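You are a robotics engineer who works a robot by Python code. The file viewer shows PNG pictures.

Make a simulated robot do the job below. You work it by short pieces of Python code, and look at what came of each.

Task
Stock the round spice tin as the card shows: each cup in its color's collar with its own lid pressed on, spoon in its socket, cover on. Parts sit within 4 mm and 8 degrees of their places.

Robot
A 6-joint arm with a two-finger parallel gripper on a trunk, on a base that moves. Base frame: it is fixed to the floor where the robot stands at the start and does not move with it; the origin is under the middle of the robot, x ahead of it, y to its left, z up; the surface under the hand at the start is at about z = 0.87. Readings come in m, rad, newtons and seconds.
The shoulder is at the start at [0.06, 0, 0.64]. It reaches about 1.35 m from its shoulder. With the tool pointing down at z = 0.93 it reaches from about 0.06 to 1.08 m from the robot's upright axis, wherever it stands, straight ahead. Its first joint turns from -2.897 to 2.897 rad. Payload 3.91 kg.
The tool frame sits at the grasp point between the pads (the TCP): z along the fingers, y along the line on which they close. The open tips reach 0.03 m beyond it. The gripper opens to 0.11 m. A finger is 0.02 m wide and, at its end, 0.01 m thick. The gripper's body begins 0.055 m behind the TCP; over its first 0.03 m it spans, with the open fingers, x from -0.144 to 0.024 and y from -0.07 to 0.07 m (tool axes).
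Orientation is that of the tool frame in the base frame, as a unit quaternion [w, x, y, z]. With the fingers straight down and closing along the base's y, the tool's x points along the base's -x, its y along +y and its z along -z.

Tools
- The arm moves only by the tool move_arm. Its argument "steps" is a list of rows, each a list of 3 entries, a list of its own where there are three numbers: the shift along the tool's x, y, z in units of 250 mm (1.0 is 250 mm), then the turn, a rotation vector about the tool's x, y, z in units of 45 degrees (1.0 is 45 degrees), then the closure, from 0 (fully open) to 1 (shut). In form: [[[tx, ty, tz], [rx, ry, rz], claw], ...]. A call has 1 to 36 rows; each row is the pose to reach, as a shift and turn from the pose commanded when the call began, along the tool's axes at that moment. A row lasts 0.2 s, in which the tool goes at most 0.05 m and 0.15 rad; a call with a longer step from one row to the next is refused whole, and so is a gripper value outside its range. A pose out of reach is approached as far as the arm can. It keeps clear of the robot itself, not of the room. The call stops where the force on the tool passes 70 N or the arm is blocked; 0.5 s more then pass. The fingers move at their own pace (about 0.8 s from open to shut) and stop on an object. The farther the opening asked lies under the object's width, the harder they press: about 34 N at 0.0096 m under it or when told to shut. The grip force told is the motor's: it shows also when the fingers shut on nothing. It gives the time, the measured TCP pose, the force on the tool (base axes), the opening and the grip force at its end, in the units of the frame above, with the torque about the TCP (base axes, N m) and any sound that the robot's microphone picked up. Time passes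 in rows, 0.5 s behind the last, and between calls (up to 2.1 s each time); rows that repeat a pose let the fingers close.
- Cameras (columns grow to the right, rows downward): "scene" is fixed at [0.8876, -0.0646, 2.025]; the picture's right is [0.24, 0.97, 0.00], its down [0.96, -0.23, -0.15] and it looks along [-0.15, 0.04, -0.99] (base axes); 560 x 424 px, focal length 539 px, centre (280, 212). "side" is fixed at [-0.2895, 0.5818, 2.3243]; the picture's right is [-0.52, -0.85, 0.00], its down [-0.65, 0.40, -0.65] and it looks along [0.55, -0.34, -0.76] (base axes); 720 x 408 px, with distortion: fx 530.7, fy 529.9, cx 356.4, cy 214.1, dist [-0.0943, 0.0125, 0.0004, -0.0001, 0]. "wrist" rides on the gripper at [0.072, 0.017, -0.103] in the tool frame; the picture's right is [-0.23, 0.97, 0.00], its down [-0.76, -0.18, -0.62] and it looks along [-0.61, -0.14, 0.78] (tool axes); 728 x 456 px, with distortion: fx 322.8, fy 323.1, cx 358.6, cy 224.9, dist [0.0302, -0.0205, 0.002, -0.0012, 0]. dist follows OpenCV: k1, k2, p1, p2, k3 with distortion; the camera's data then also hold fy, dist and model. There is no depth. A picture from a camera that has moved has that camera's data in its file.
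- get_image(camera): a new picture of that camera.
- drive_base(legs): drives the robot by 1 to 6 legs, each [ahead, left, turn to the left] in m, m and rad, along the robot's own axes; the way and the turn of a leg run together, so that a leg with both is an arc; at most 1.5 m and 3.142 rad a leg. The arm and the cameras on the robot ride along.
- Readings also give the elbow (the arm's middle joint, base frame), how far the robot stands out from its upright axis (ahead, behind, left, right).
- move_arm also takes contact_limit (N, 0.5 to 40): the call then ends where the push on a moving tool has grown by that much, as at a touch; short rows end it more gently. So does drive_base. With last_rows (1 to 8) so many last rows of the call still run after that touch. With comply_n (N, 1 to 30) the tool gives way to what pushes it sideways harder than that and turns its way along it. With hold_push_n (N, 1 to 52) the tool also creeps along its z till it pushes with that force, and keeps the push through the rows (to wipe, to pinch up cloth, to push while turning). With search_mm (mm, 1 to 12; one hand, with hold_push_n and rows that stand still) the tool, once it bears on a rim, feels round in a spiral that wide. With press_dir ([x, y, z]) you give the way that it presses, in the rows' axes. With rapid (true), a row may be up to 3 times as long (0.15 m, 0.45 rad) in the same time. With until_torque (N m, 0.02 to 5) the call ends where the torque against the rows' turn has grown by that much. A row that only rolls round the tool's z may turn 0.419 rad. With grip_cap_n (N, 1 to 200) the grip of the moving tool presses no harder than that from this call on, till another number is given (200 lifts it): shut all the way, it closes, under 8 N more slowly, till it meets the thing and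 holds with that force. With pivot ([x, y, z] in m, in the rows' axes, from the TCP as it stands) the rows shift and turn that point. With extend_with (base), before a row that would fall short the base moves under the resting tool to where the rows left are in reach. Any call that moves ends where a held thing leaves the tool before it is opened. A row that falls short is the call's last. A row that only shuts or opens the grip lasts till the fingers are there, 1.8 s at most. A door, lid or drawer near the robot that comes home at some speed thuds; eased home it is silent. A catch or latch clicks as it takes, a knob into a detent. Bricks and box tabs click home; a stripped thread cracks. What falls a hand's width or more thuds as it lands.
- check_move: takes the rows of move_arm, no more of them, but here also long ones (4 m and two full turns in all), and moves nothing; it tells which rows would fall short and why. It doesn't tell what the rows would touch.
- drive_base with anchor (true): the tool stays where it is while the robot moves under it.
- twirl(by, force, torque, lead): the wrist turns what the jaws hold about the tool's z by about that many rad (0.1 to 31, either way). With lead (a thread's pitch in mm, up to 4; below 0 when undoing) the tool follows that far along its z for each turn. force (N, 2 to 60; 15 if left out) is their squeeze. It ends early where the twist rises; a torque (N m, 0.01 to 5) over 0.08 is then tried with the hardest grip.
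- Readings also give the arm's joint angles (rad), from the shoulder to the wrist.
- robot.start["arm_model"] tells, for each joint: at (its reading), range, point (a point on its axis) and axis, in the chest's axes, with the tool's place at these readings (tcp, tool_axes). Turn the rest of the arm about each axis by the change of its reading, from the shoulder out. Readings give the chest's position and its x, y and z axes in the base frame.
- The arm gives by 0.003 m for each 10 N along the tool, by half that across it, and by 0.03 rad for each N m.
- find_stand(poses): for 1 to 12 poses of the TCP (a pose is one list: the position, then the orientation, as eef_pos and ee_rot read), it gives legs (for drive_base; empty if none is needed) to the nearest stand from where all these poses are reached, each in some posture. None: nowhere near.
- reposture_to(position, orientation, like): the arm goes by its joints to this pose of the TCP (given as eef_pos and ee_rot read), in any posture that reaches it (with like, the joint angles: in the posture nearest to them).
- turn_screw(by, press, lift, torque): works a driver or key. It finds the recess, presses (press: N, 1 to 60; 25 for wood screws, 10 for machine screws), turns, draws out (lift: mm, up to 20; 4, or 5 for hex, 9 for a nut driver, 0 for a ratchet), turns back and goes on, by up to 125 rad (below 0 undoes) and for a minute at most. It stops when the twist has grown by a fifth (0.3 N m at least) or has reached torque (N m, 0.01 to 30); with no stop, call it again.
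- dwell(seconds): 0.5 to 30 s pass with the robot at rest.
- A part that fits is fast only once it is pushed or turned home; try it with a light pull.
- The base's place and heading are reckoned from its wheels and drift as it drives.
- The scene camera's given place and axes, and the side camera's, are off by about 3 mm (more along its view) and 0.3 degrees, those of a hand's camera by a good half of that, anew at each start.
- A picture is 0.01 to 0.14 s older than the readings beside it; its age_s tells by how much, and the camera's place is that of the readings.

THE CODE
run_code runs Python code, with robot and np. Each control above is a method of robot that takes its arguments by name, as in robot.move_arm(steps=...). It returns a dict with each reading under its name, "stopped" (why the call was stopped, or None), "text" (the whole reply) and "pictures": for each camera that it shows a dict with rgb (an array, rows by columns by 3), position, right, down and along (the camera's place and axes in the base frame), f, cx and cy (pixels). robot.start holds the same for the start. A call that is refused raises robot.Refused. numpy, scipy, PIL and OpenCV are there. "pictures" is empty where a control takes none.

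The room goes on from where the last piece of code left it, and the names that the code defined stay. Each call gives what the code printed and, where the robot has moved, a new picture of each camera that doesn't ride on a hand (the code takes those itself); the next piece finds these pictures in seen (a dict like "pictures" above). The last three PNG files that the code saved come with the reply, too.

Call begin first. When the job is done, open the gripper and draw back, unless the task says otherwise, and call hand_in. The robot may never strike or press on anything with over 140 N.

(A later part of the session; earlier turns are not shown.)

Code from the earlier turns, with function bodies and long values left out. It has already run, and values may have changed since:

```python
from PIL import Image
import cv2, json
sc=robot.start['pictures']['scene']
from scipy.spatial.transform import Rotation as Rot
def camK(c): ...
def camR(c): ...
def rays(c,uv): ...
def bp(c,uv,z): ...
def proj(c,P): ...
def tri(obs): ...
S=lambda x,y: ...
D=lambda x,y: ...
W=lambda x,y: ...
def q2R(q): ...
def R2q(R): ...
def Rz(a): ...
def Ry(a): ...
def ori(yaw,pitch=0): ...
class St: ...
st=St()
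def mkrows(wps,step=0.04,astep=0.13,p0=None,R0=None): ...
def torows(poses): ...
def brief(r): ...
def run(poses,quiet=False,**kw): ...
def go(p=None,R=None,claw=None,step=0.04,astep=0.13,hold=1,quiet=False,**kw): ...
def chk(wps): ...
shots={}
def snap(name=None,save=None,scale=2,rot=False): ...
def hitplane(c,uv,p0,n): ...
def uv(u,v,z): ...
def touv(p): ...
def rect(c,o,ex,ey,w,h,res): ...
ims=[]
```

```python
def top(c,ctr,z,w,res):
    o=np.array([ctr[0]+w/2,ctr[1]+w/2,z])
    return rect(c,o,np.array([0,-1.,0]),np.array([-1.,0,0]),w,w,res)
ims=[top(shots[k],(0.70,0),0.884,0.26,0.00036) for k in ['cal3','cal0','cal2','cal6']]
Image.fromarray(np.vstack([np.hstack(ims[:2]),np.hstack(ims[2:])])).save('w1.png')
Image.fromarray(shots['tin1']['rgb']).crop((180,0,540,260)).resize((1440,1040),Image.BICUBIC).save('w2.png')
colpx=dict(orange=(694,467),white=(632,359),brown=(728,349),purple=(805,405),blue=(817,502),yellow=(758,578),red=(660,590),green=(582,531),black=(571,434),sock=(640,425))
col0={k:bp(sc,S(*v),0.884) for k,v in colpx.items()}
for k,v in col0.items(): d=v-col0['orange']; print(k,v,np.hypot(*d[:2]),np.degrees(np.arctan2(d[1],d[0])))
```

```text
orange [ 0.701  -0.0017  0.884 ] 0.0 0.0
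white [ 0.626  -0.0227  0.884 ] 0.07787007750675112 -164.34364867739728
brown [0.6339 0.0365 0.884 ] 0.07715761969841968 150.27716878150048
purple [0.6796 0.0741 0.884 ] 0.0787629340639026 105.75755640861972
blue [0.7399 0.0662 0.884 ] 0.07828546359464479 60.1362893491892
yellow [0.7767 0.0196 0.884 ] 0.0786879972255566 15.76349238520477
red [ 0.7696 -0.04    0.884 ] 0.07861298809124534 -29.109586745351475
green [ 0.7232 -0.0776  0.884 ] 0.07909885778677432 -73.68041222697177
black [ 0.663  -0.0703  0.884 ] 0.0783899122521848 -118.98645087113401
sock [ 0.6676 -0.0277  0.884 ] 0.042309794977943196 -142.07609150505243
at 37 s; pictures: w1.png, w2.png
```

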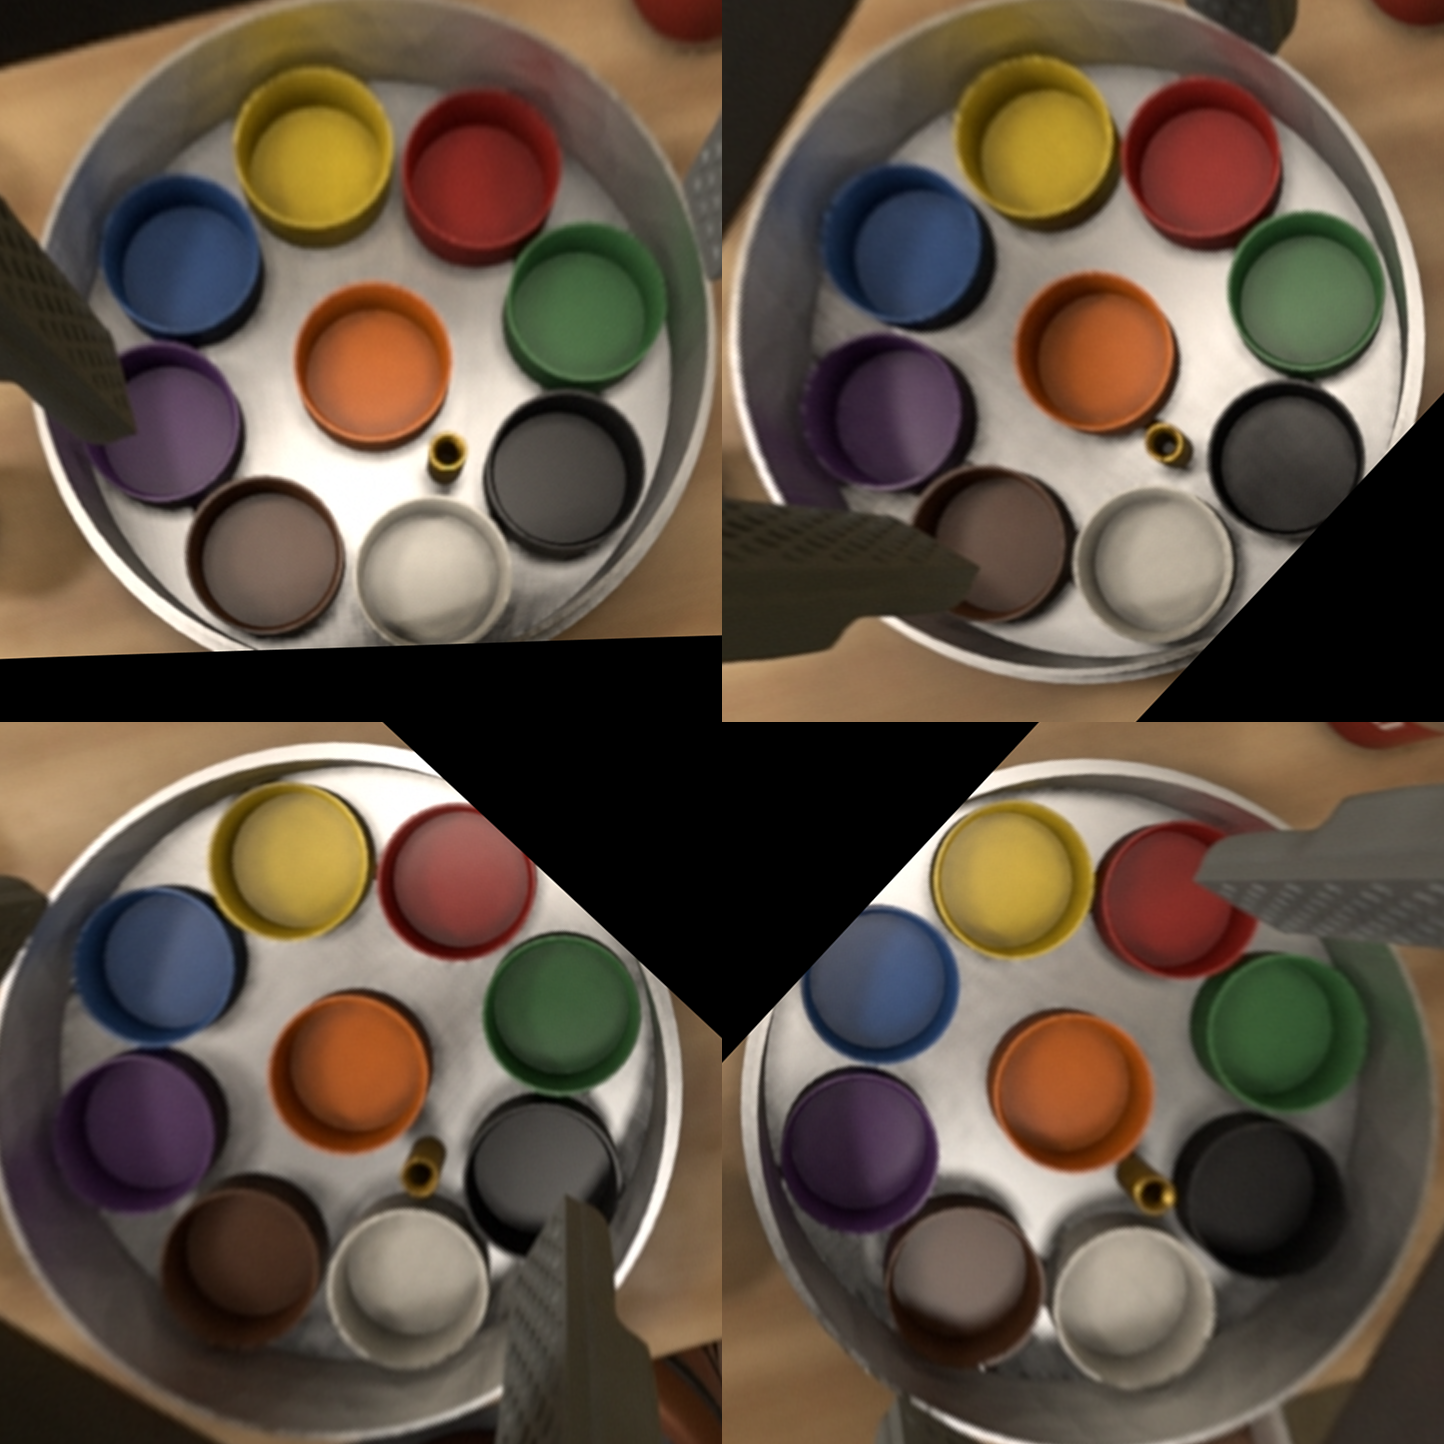

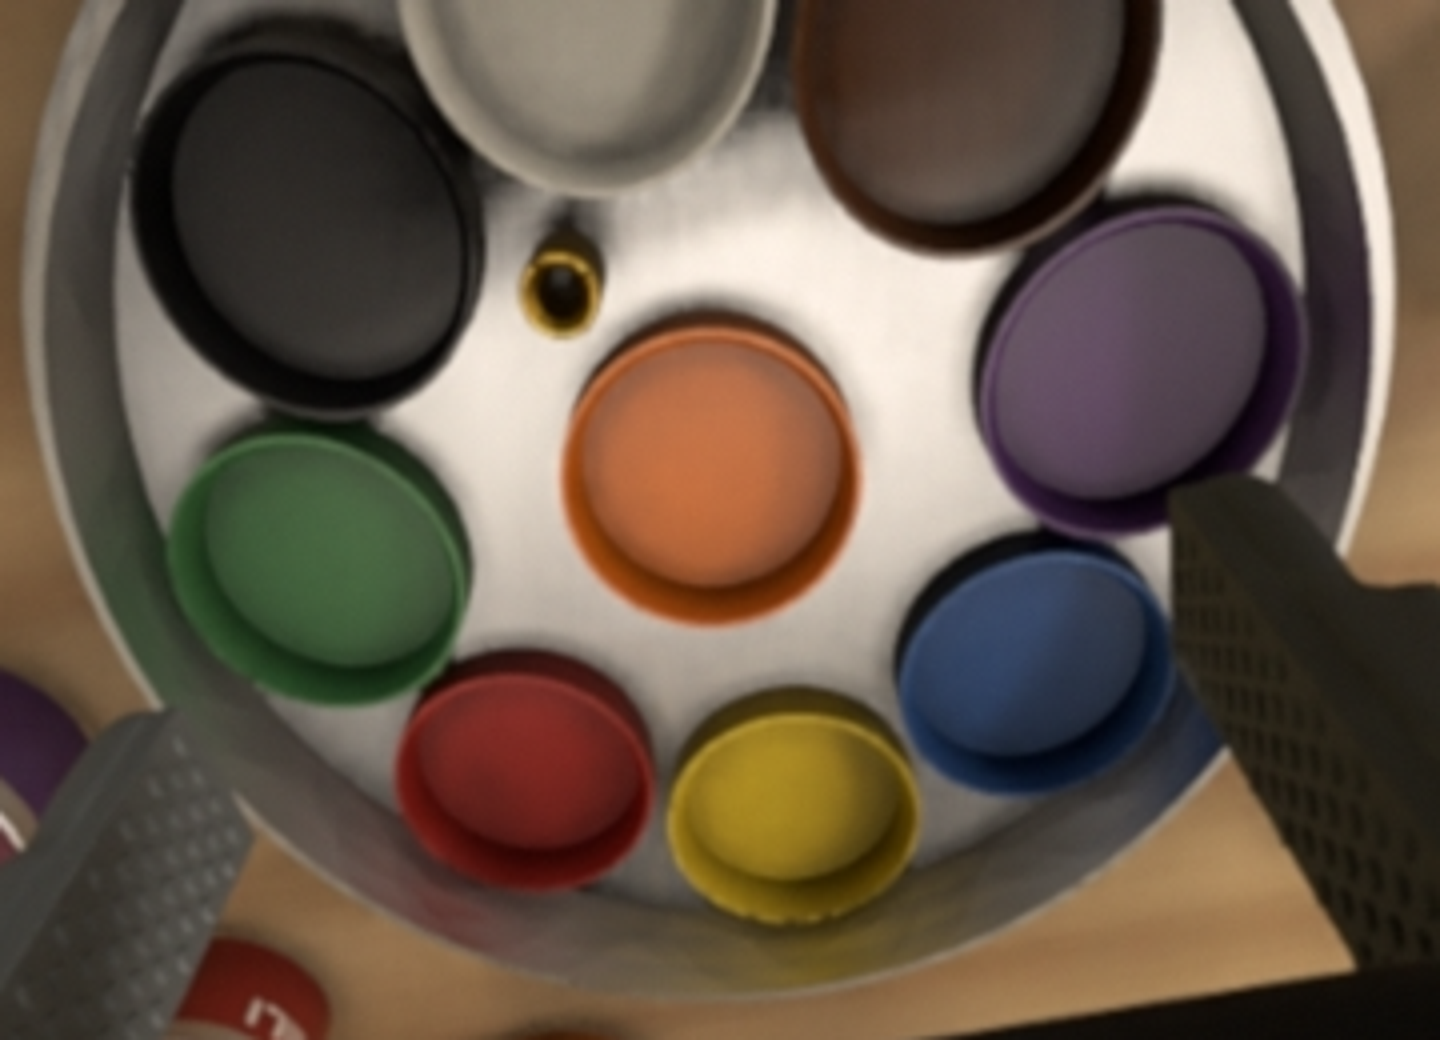

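```python
from scipy.optimize import least_squares
from scipy.ndimage import map_coordinates, gaussian_filter
from PIL import ImageDraw
def polymask(polys):
    m=np.zeros((456,728),np.uint8)
    for p in polys: cv2.fillPoly(m,[np.round(np.array(p)/2).astype(np.int32)],1)
    return m
BODY=[(0,912),(0,800),(170,612),(1250,440),(1330,505),(1456,800),(1456,912)]
FL=[(212,612),(335,432),(358,425),(415,352),(452,348),(492,418),(408,595)]
FR=[(940,238),(995,232),(1045,288),(1080,288),(1245,450),(1035,490),(940,330)]
MOPEN=cv2.dilate(polymask([BODY,FL,FR]),np.ones((5,5),np.uint8))
def adj(c,dt=np.zeros(3),dr=np.zeros(3),dtw=np.zeros(3)):
    R=camR(c); R2=R@Rot.from_rotvec(dr).as_matrix(); d=dict(c)
    d['position']=np.array(c['position'])+R@dt+dtw; d['right'],d['down'],d['along']=R2.T
    return d
def circ(ctr,r,th): 
    th=np.asarray(th); return np.c_[ctr[0]+r*np.cos(th),ctr[1]+r*np.sin(th),np.full(len(th),ctr[2])]
def smooth(c):
    if 'sm' not in c: c['sm']=np.stack([gaussian_filter(c['rgb'][...,i].astype(float),0.6) for i in range(3)],-1)
    return c['sm']
def findedges(c,ctr,r,th,srch=4,mask=None,thr=5,chroma=False,pol=0):
    P=circ(ctr,r,th); p=proj(c,P).reshape(-1,2); t=proj(c,circ(ctr,r,np.asarray(th)+0.01)).reshape(-1,2)-p
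    n=np.c_[t[:,1],-t[:,0]]; n/=np.linalg.norm(n,axis=1)[:,None]
    o=proj(c,circ(ctr,r*1.01,th)).reshape(-1,2)-p; n*=np.sign((n*o).sum(1))[:,None]
    s=np.arange(-srch-0.5,srch+0.51,0.25); X=p[:,None,:]+n[:,None,:]*s[None,:,None]
    im=smooth(c); H,Wd=im.shape[:2]
    pr=np.stack([map_coordinates(im[...,i],[X[...,1],X[...,0]],order=3,prefilter=False,mode='nearest') for i in range(3)],-1)
    if chroma: pr=pr-pr.mean(-1,keepdims=True)
    dd=pr[:,4:]-pr[:,:-4]; g=np.linalg.norm(dd,axis=-1); ss=s[2:-2]
    if pol: g=g*(np.sign(dd.sum(-1))==pol)
    k=g.argmax(1); ok=(k>0)&(k<len(ss)-1)&(g.max(1)>thr); k=np.clip(k,1,len(ss)-2); i=np.arange(len(k))
    a,b,cc=g[i,k-1],g[i,k],g[i,k+1]; off=ss[k]+0.25*0.5*(a-cc)/(a-2*b+cc-1e-9)
    e=p+n*off[:,None]
    ok&=(p[:,0]>3)&(p[:,0]<Wd-4)&(p[:,1]>3)&(p[:,1]<H-4)
    if mask is not None:
        ok&=mask[np.clip(p[:,1].astype(int),0,H-1),np.clip(p[:,0].astype(int),0,Wd-1)]==0
    return np.asarray(th)[ok],e[ok],n[ok]
def farth(c,ctr,half=85,n=30,near=False):
    d=np.array(ctr[:2])-np.array(c['position'][:2]); a=np.arctan2(d[1],d[0])+(np.pi if near else 0)
    return a+np.radians(np.linspace(-half,half,n))
RING=['yellow','blue','purple','brown','white','black','green','red']
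def collars(x):
    cx,cy,z,Rr,a0=x[:5]; d={'orange':np.array([cx,cy,z])}
    for k,nm in enumerate(RING): d[nm]=np.array([cx+Rr*np.cos(a0+k*np.pi/4),cy+Rr*np.sin(a0+k*np.pi/4),z])
    return d
keys=['cal%d'%i for i in range(8)]+['tin0','tin1']
def unpack(x):
    return x[:8],x[8:11],x[11:14],x[14:].reshape(-1,6)
x=np.r_[0.6985,-0.0015,0.894,0.0775,np.radians(15.6),0.0268,0.0248,0.877,np.zeros(6),np.zeros(6*len(keys))]
def cams(x):
    m,dt,dr,pv=unpack(x); return [adj(shots[k],dt,dr+pv[i,3:],pv[i,:3]) for i,k in enumerate(keys)]
for k in keys: smooth(shots[k])
for it,sr in enumerate([5,4,3,2,1.5]):
    m=x[:8]; cs=cams(x); C=collars(m); obs=[]
    for i,c in enumerate(cs):
        for nm,ctr in C.items():
            th,e,n=findedges(c,ctr,m[5],farth(c,ctr,80),sr,MOPEN,thr=8)
            if len(th)>3: obs.append((i,nm,0,th,e,n))
            if it>=2 and nm not in('white',):
                cf=np.r_[ctr[:2],m[7]]
                th,e,n=findedges(c,cf,m[6],farth(c,ctr,60,15),max(sr,2.5) if it==2 else sr,MOPEN,thr=5,pol=-1)
                if len(th)>3: obs.append((i,nm,1,th,e,n))
    def res(x):
        m,dt,dr,pv=unpack(x); cs=cams(x); C=collars(m); out=[]
        for i in range(len(cs)):
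            oo=[o for o in obs if o[0]==i]
            P=np.vstack([circ(C[nm],m[5],th) if t==0 else circ(np.r_[C[nm][:2],m[7]],m[6],th) for _,nm,t,th,e,n in oo])
            out.append(((proj(cs[i],P)-np.vstack([o[4] for o in oo]))*np.vstack([o[5] for o in oo])).sum(1))
        r=np.concatenate(out)/0.3; r=np.sign(r)*np.sqrt(np.log1p(r*r))*0.5
        return np.r_[r,dt/0.002,dr/0.004,(pv[:,:3]/0.0006).ravel(),(pv[:,3:]/0.0012).ravel(),(m[6]-0.0248)/0.01,(m[7]-0.877)/0.01]
    sol=least_squares(res,x,x_scale=1e-3,max_nfev=15); x=sol.x
    print(it,sum(len(o[3]) for o in obs),sol.cost,x[:8],np.degrees(x[4]),x[8:11]*1000,np.degrees(x[11:14]))
print(np.c_[x[14:].reshape(-1,6)[:,:3]*1000,np.degrees(x[14:].reshape(-1,6)[:,3:])])
def overlay(c,curves,box=None,scale=4,pts=None):
    im=Image.fromarray(c['rgb']); box=box or (0,0,im.size[0],im.size[1]); box=tuple(int(b) for b in box)
    im=im.crop(box).resize(((box[2]-box[0])*scale,(box[3]-box[1])*scale),Image.BICUBIC); dr=ImageDraw.Draw(im)
    for P,col in curves:
        for q in (proj(c,P).reshape(-1,2)+0.5-box[:2])*scale: dr.ellipse([q[0]-1,q[1]-1,q[0]+1,q[1]+1],fill=col)
    if pts is not None:
        for q in (pts+0.5-box[:2])*scale: dr.ellipse([q[0]-1,q[1]-1,q[0]+1,q[1]+1],fill='red')
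    return im
TH=np.radians(np.arange(0,360,6))
cs=cams(x); C=collars(x)
for j,i in enumerate([3,6]):
    overlay(cs[i],[(circ(p,x[5],TH),'cyan') for p in C.values()]+[(circ(np.r_[p[:2],x[7]],x[6],TH),'magenta') for p in C.values()],(190,0,540,280)).save('w%d.png'%(j+1))
xcal=x.copy()
```

```text
0 1639 571.9740069640039 [ 0.6981 -0.0016  0.8939  0.0776  0.2694  0.0276  0.0248  0.877 ] 15.43679337768872 [-0.4536  1.403  -0.3514] [-0.3015  0.429   0.2726]
1 1960 513.2990037817265 [ 0.6982 -0.0013  0.8857  0.0795  0.2731  0.028   0.0248  0.877 ] 15.650325388381447 [1.5855 0.0552 0.1415] [0.0313 0.3011 0.1925]
2 2819 516.2316720734245 [ 0.6995 -0.0006  0.8887  0.0787  0.276   0.0277  0.0248  0.8766] 15.812106659588462 [2.7572 0.5907 0.2671] [-0.2188  0.3449  0.069 ]
3 3065 459.0597317542486 [ 0.6999 -0.0001  0.8885  0.0786  0.2769  0.0277  0.0247  0.8766] 15.86423486612747 [3.4345 0.3317 0.348 ] [-0.2952  0.3406  0.0301]
4 3042 384.0900809235668 [0.7    0.0001 0.8881 0.0787 0.2768 0.0278 0.0248 0.8763] 15.858753941563236 [3.4876 0.1406 0.2183] [-0.3246  0.3579  0.0412]
[[-0.2641 -0.1416  0.6819 -0.0045  0.0121  0.0317]
 [-0.7927  0.6478 -0.3526 -0.0118  0.0416  0.0434]
 [ 0.3112 -0.6473 -0.1414  0.0565  0.0129  0.0073]
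 [ 0.2039 -0.7512  0.0702 -0.0044 -0.0372 -0.073 ]
 [ 0.4075  0.4149 -0.4668 -0.0189  0.0595 -0.0301]
 [ 0.3331  0.1466 -0.812   0.0274  0.0198  0.059 ]
 [-0.2241 -0.1498 -0.4178 -0.0239 -0.0206  0.0263]
 [ 0.0641  0.7267 -0.2738  0.0136 -0.04   -0.0242]
 [-0.0555  0.0664  0.6943 -0.0413  0.0092 -0.0338]
 [ 0.0195 -0.3103  1.0214 -0.0219 -0.0251 -0.003 ]]
at 37 s; pictures: w1.png, w2.png
```

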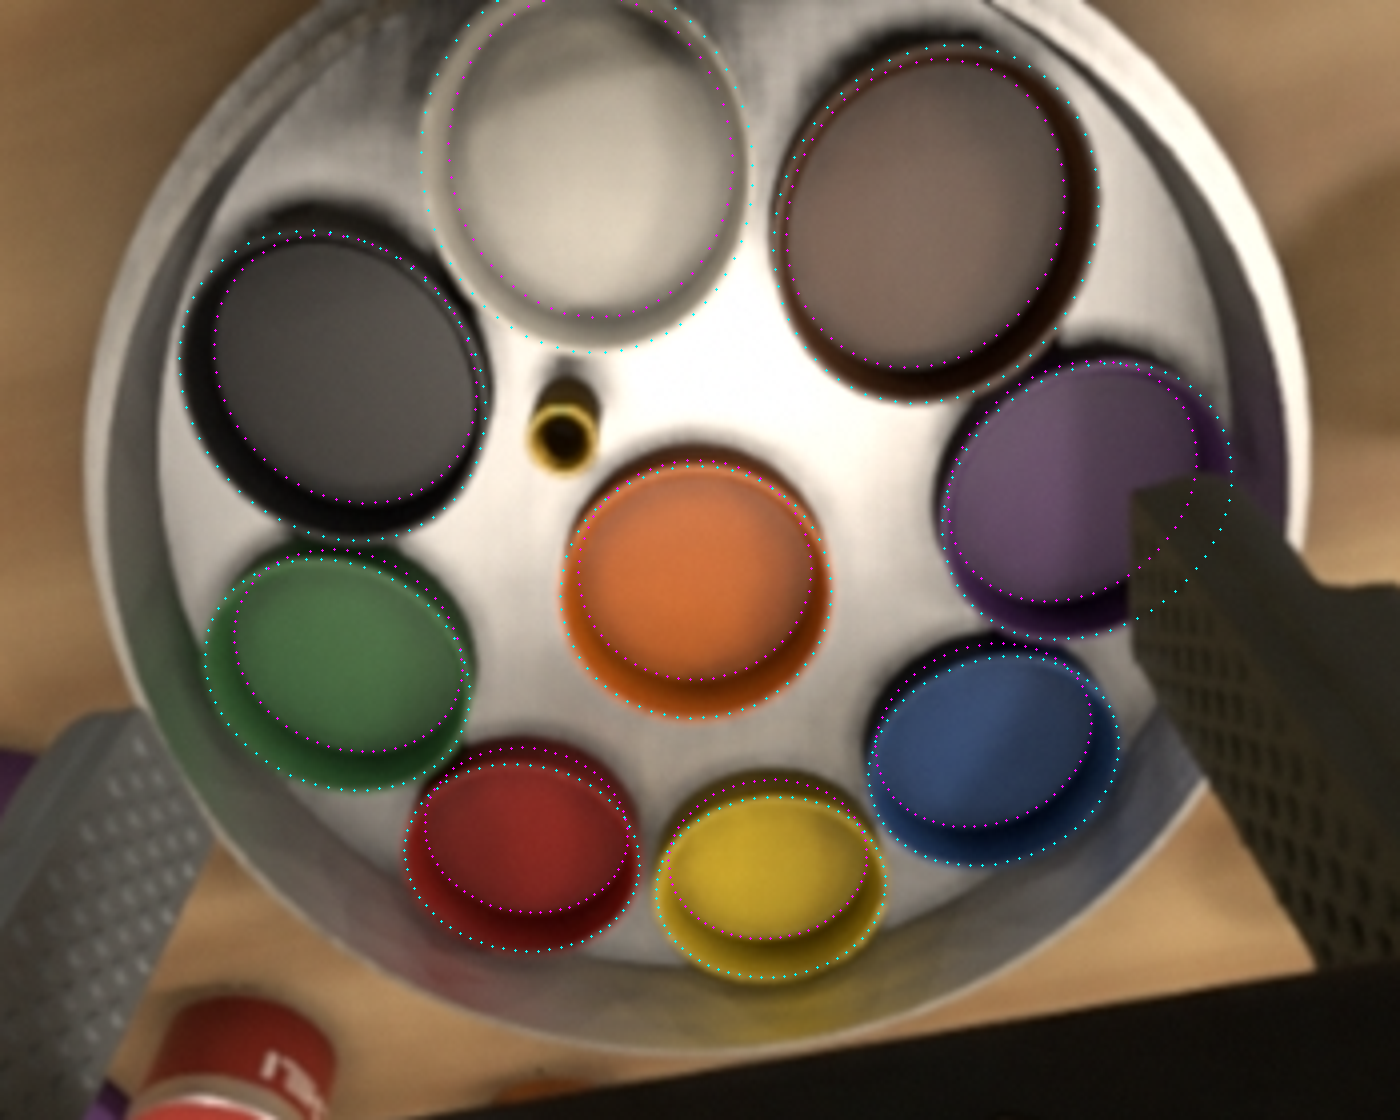

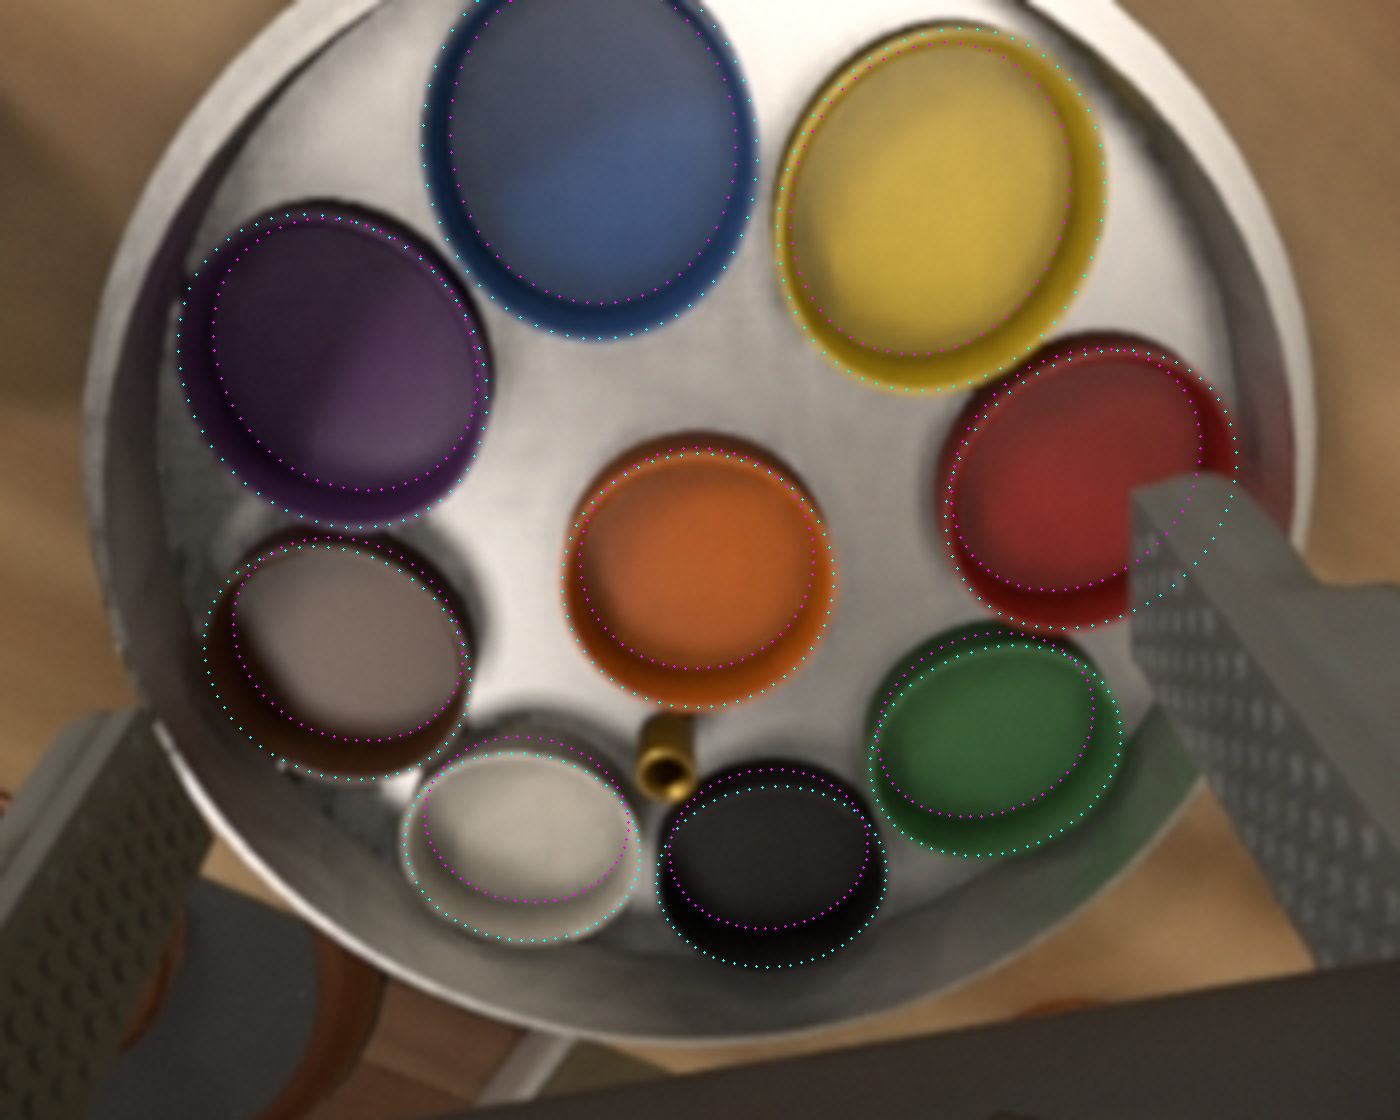

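```python
CAL={k:c for k,c in zip(keys,cams(xcal))}
DT,DR=xcal[8:11].copy(),xcal[11:14].copy()
allk=[k for k in shots]
t0=np.mean([shots[k]['R'].T@(shots[k]['position']-shots[k]['tcp']) for k in allk],0)
Rtc0=Rot.from_matrix([shots[k]['R'].T@camR(shots[k]) for k in allk]).mean().as_matrix()
Rtc=Rtc0@Rot.from_rotvec(DR).as_matrix(); ttc=t0+Rtc0@DT
print(t0,ttc)
def tcp_of(c):
    R=camR(c)@Rtc.T; return np.array(c['position'])-R@ttc,R
for i,yw in enumerate([60,105,150,15,-30,-75,-120,-160]):
    d=Rz(yw)@np.array([1,0,0]); p,R=tcp_of(CAL['cal%d'%i])
    print(yw,(p-(np.array([0.70,0.0,1.03])-0.045*d))*1000,np.degrees(Rot.from_matrix(R@ori(yw).T).as_rotvec()))
cuppx=dict(green=(968,152),brown=(939,312),blue=(1229,322),yellow=(1218,471),white=(1029,491),black=(852,743),orange=(714,764),red=(559,748),purple=(462,638))
lidpx=dict(green=(167,614),black=(271,547),orange=(388,497),yellow=(340,672),purple=(469,824),red=(329,929),blue=(1088,352),brown=(1110,602))
cup={k:bp(sc,S(*v),0.906)+[-0.001,0.0015,0] for k,v in cuppx.items()}
lid={k:bp(sc,S(*v),0.877)+[-0.001,0.0015,0] for k,v in lidpx.items()}; lid['white']=bp(sc,(399.5,105.5),0.877)
for k in cup: print(k,cup[k],touv(cup[k]),lid[k],touv(lid[k]))
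def around(c,P,hw,curves=[],scale=6):
    q=proj(c,P); return overlay(c,curves,(q[0]-hw,q[1]-hw,q[0]+hw,q[1]+hw),scale)
def tile(ims,nc):
    w,h=ims[0].size; nr=-(-len(ims)//nc); o=Image.new('RGB',(w*nc,h*nr))
    for i,im in enumerate(ims): o.paste(im,((i%nc)*w,(i//nc)*h))
    return o
CAL['sp0']=adj(shots['sp0'],DT,DR)
tile([around(CAL['cal0'],cup['purple'],60,[(circ(cup['purple'],0.0235,TH),'cyan')]),around(CAL['sp0'],cup['orange']-[0,0,0.015],60,[(circ(cup['orange'],0.0235,TH),'cyan')]),around(CAL['tin1'],lid['orange'],60,[(circ(lid['orange'],0.026,TH),'cyan')]),around(CAL['sp0'],lid['brown'],60,[(circ(lid['brown'],0.026,TH),'cyan')])],2).save('w1.png')
```

```text
[ 0.0722  0.0175 -0.1043] [ 0.0711  0.0208 -0.1042]
60 [-0.7824 -0.4672 -0.2939] [-0.1193  0.0418 -0.0433]
105 [-1.0983 -0.9635  0.6757] [-0.1153  0.1829 -0.0556]
150 [-0.8915  0.2101  0.6424] [-0.2592 -0.1711  0.0939]
15 [-0.3936  0.6136  0.2951] [-0.0636  0.2732 -0.0492]
-30 [-0.8367  0.3278 -0.0527] [-0.0493  0.2171  0.132 ]
-75 [ 0.5487  0.1658 -0.2099] [-0.1027  0.1007  0.0421]
-120 [-0.7867 -0.4728  0.3835] [-0.1646  0.0798  0.1051]
-160 [0.1802 2.0219 0.3422] [-0.1333  0.1693  0.0086]
green [0.5521 0.2103 0.906 ] [0.5875 0.0623 0.906 ] [ 0.7107 -0.3339  0.877 ] [ 0.6018 -0.5044  0.877 ]
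brown [0.646  0.1666 0.906 ] [ 0.6671 -0.0039  0.906 ] [0.8404 0.2268 0.877 ] [0.8704 0.0046 0.877 ]
blue [0.694  0.3365 0.906 ] [0.757  0.1481 0.906 ] [0.6866 0.2561 0.877 ] [0.7292 0.0722 0.877 ]
yellow [0.7809 0.3042 0.906 ] [0.8326 0.0946 0.906 ] [ 0.7703 -0.2389  0.877 ] [ 0.6837 -0.4278  0.877 ]
white [0.7656 0.1905 0.906 ] [ 0.7888 -0.0114  0.906 ] [0.5455 0.2926 0.877 ] [0.6022 0.1435 0.877 ]
black [0.8856 0.0493 0.906 ] [ 0.8688 -0.1785  0.906 ] [ 0.6855 -0.2638  0.877 ] [ 0.5953 -0.4301  0.877 ]
orange [ 0.8782 -0.0325  0.906 ] [ 0.8408 -0.2557  0.906 ] [ 0.6722 -0.1874  0.877 ] [ 0.602  -0.3529  0.877 ]
red [ 0.8475 -0.1188  0.906 ] [ 0.789  -0.3313  0.906 ] [ 0.9179 -0.2776  0.877 ] [ 0.8165 -0.5028  0.877 ]
purple [ 0.7708 -0.1599  0.906 ] [ 0.7044 -0.3515  0.906 ] [ 0.8776 -0.183   0.877 ] [ 0.8018 -0.4011  0.877 ]
at 37 s; pictures: w1.png
```

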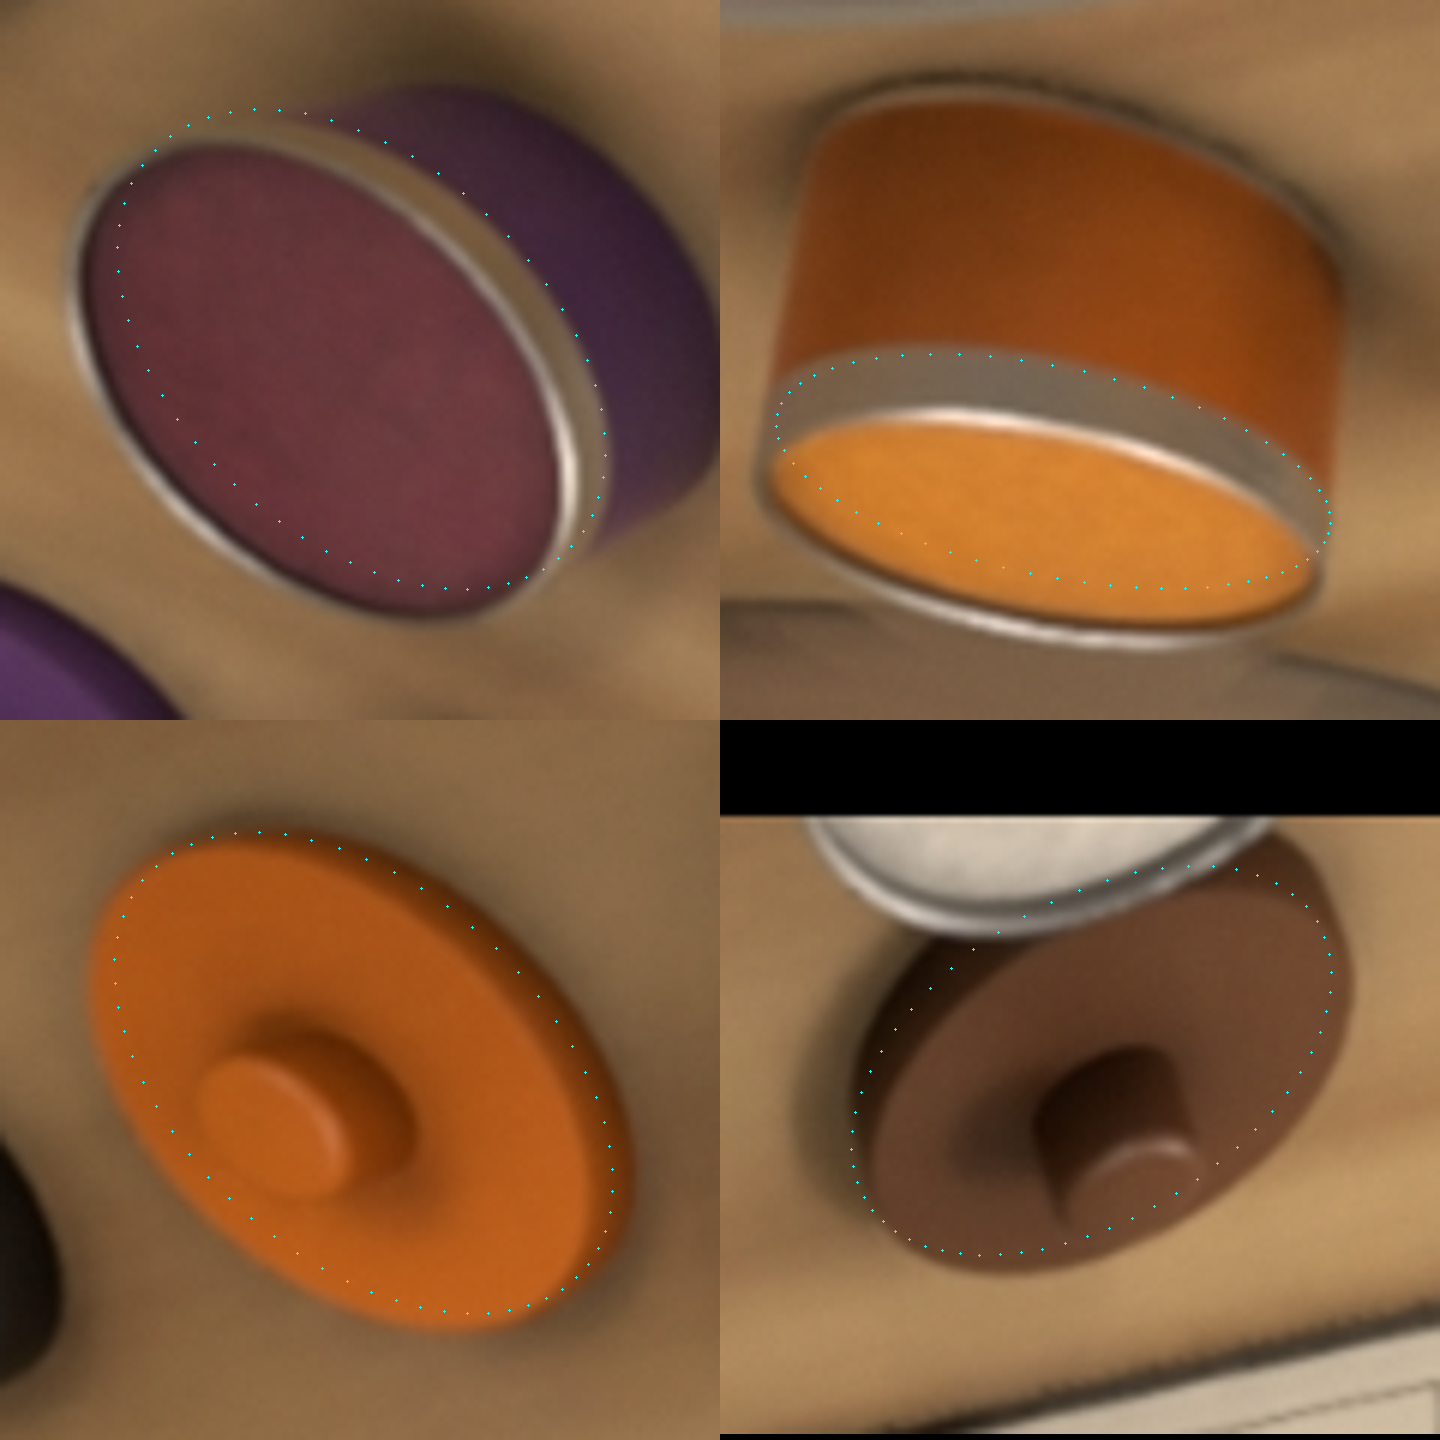

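```python
def featth(c,ctr,side,half,n=24):
    if side=='all': return np.radians(np.arange(0,360,6.))
    return farth(c,ctr,half,n,near=(side=='near'))
def fitco(items,feats,srs=(4,3,2,1.5),free=None,chroma=False,verbose=True):
    # items: list of (xy0,[cams]); feats: list of [r,z,side,half,pol]
    xy=np.array([it[0][:2] for it in items],float); F=np.array([f[:2] for f in feats],float); F0=F.copy()
    for sr in srs:
        obs=[]
        for i,(_,cs_) in enumerate(items):
            for c in cs_:
                for j,f in enumerate(feats):
                    ctr=np.r_[xy[i],F[j,1]]
                    th,e,n=findedges(c,ctr,F[j,0],featth(c,ctr,f[2],f[3]),sr,c.get('mask',MOPEN),thr=3,pol=f[4],chroma=chroma)
                    if len(th)>2: obs.append((i,j,c,th,e,n))
        def raw(v):
            xy=v[:2*len(items)].reshape(-1,2); F=v[2*len(items):].reshape(-1,2)
            return np.concatenate([((proj(c,circ(np.r_[xy[i],F[j,1]],F[j,0],th))-e)*n).sum(1) for i,j,c,th,e,n in obs])
        def res(v):
            r=raw(v)/0.4; r=np.sign(r)*np.sqrt(np.log1p(r*r))
            return np.r_[r,((v[2*len(items):].reshape(-1,2)-F0)/(0.003 if free is None else free)).ravel()]
        v=least_squares(res,np.r_[xy.ravel(),F.ravel()],x_scale=1e-3,max_nfev=20).x
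        xy=v[:2*len(items)].reshape(-1,2); F=v[2*len(items):].reshape(-1,2)
    rr=raw(v)
    if verbose: print('fit n',len(rr),'med',np.round(np.median(abs(rr)),2),'inl',np.round((abs(rr)<0.7).mean(),2),'xy',xy.tolist() and np.round(xy,4).tolist(),'F',np.round(F,4).tolist())
    return xy,F
cf=[[0.0238,0.912,'far',70,0],[0.0225,0.912,'near',60,1],[0.0238,0.9055,'near',65,0],[0.0238,0.873,'near',60,0]]
items=[(cup['purple'],[CAL[k] for k in ['cal0','cal7']]),(cup['red'],[CAL[k] for k in ['cal0','cal6']]),(cup['brown'],[CAL[k] for k in ['cal3','cal7','tin1','tin0']]),(cup['orange'],[CAL[k] for k in ['cal1','tin0']]),(cup['black'],[CAL[k] for k in ['cal5','cal1','tin0']])]
xy,FC=fitco(items,cf,srs=(3,2,2,1.5))
for nm,p in zip(['purple','red','brown','orange','black'],xy): cup[nm]=np.r_[p,FC[0,1]]
ims=[around(items[i][1][0],np.r_[xy[i],0.895],60,[(circ(np.r_[xy[i],f[1]],f[0],featth(items[i][1][0],xy[i],g[2],90)),'cyan') for f,g in zip(FC,cf)],4) for i in range(5)]
lf=[[0.0268,0.879,'far',80,0],[0.0268,0.871,'near',70,0],[0.008,0.879,'near',60,1],[0.0072,0.891,'near',60,-1]]
items=[(lid['orange'],[CAL[k] for k in ['cal3','tin1','tin0']]),(lid['yellow'],[CAL[k] for k in ['cal3','tin1','tin0','cal7']]),(lid['blue'],[CAL[k] for k in ['cal3','cal7','tin0']]),(lid['brown'],[CAL[k] for k in ['cal2','sp0']])]
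xy,FL_=fitco(items,lf,srs=(3,2,2,1.5))
for nm,p in zip(['orange','yellow','blue','brown'],xy): lid[nm]=np.r_[p,FL_[0,1]]
ims+=[around(items[i][1][1],np.r_[xy[i],0.88],60,[(circ(np.r_[xy[i],f[1]],f[0],featth(items[i][1][1],xy[i],g[2],90)),'cyan') for f,g in zip(FL_,lf)],4) for i in range(4)]
tile(ims,3).save('w1.png')
s0,_=tri([(CAL['cal3'],(190+563/4-.5,438/4-.5)),(CAL['cal6'],(190+666/4-.5,772/4-.5)),(CAL['tin1'],(180+560/4-.5,293/4-.5))]); print(s0,_)
sf=[[0.0065,s0[2],'far',80,0],[0.0042,s0[2],'all',60,1]]
xy,FS=fitco([(s0,[CAL[k] for k in keys])],sf,srs=(2,1.5,1.5)); sock=np.r_[xy[0],FS[0,1]]
tile([around(CAL[k],sock,20,[(circ(np.r_[xy[0],f[1]],f[0],TH[::3]),'cyan') for f in FS],9) for k in keys],4).save('w2.png')
tf=[[0.116,0.91,'far',100,0]]
xy,FT=fitco([((0.7,0),[CAL[k] for k in keys])],tf,srs=(8,6,4,2,1.5),free=0.03)
tile([overlay(CAL[k],[(circ(np.r_[xy[0],f[1]],f[0],TH),'cyan') for f in FT],(180,0,540,280),2) for k in ['cal1','cal3','cal6','tin0']],2).save('w3.png')
```

```text
fit n 1019 med 0.22 inl 0.89 xy [[0.7723, -0.1593], [0.8486, -0.1185], [0.6454, 0.1675], [0.8784, -0.0322], [0.8863, 0.0501]] F [[0.0235, 0.9123], [0.0235, 0.9148], [0.024, 0.9056], [0.0244, 0.8764]]
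fit n 981 med 0.16 inl 0.91 xy [[0.6727, -0.188], [0.7716, -0.2391], [0.6861, 0.2568], [0.8397, 0.2283]] F [[0.0258, 0.8813], [0.0263, 0.8716], [0.0079, 0.8813], [0.0074, 0.8929]]
[ 0.6663 -0.0263  0.8917] [array([-0. , -0.1]), array([0., 0.]), array([0.1, 0.1])]
fit n 609 med 0.35 inl 0.81 xy [[0.6662, -0.0263]] F [[0.0052, 0.8957], [0.0042, 0.8916]]
fit n 144 med 0.14 inl 0.95 xy [[0.7, 0.0]] F [[0.1101, 0.9078]]
at 37 s; pictures: w1.png, w2.png, w3.png
```

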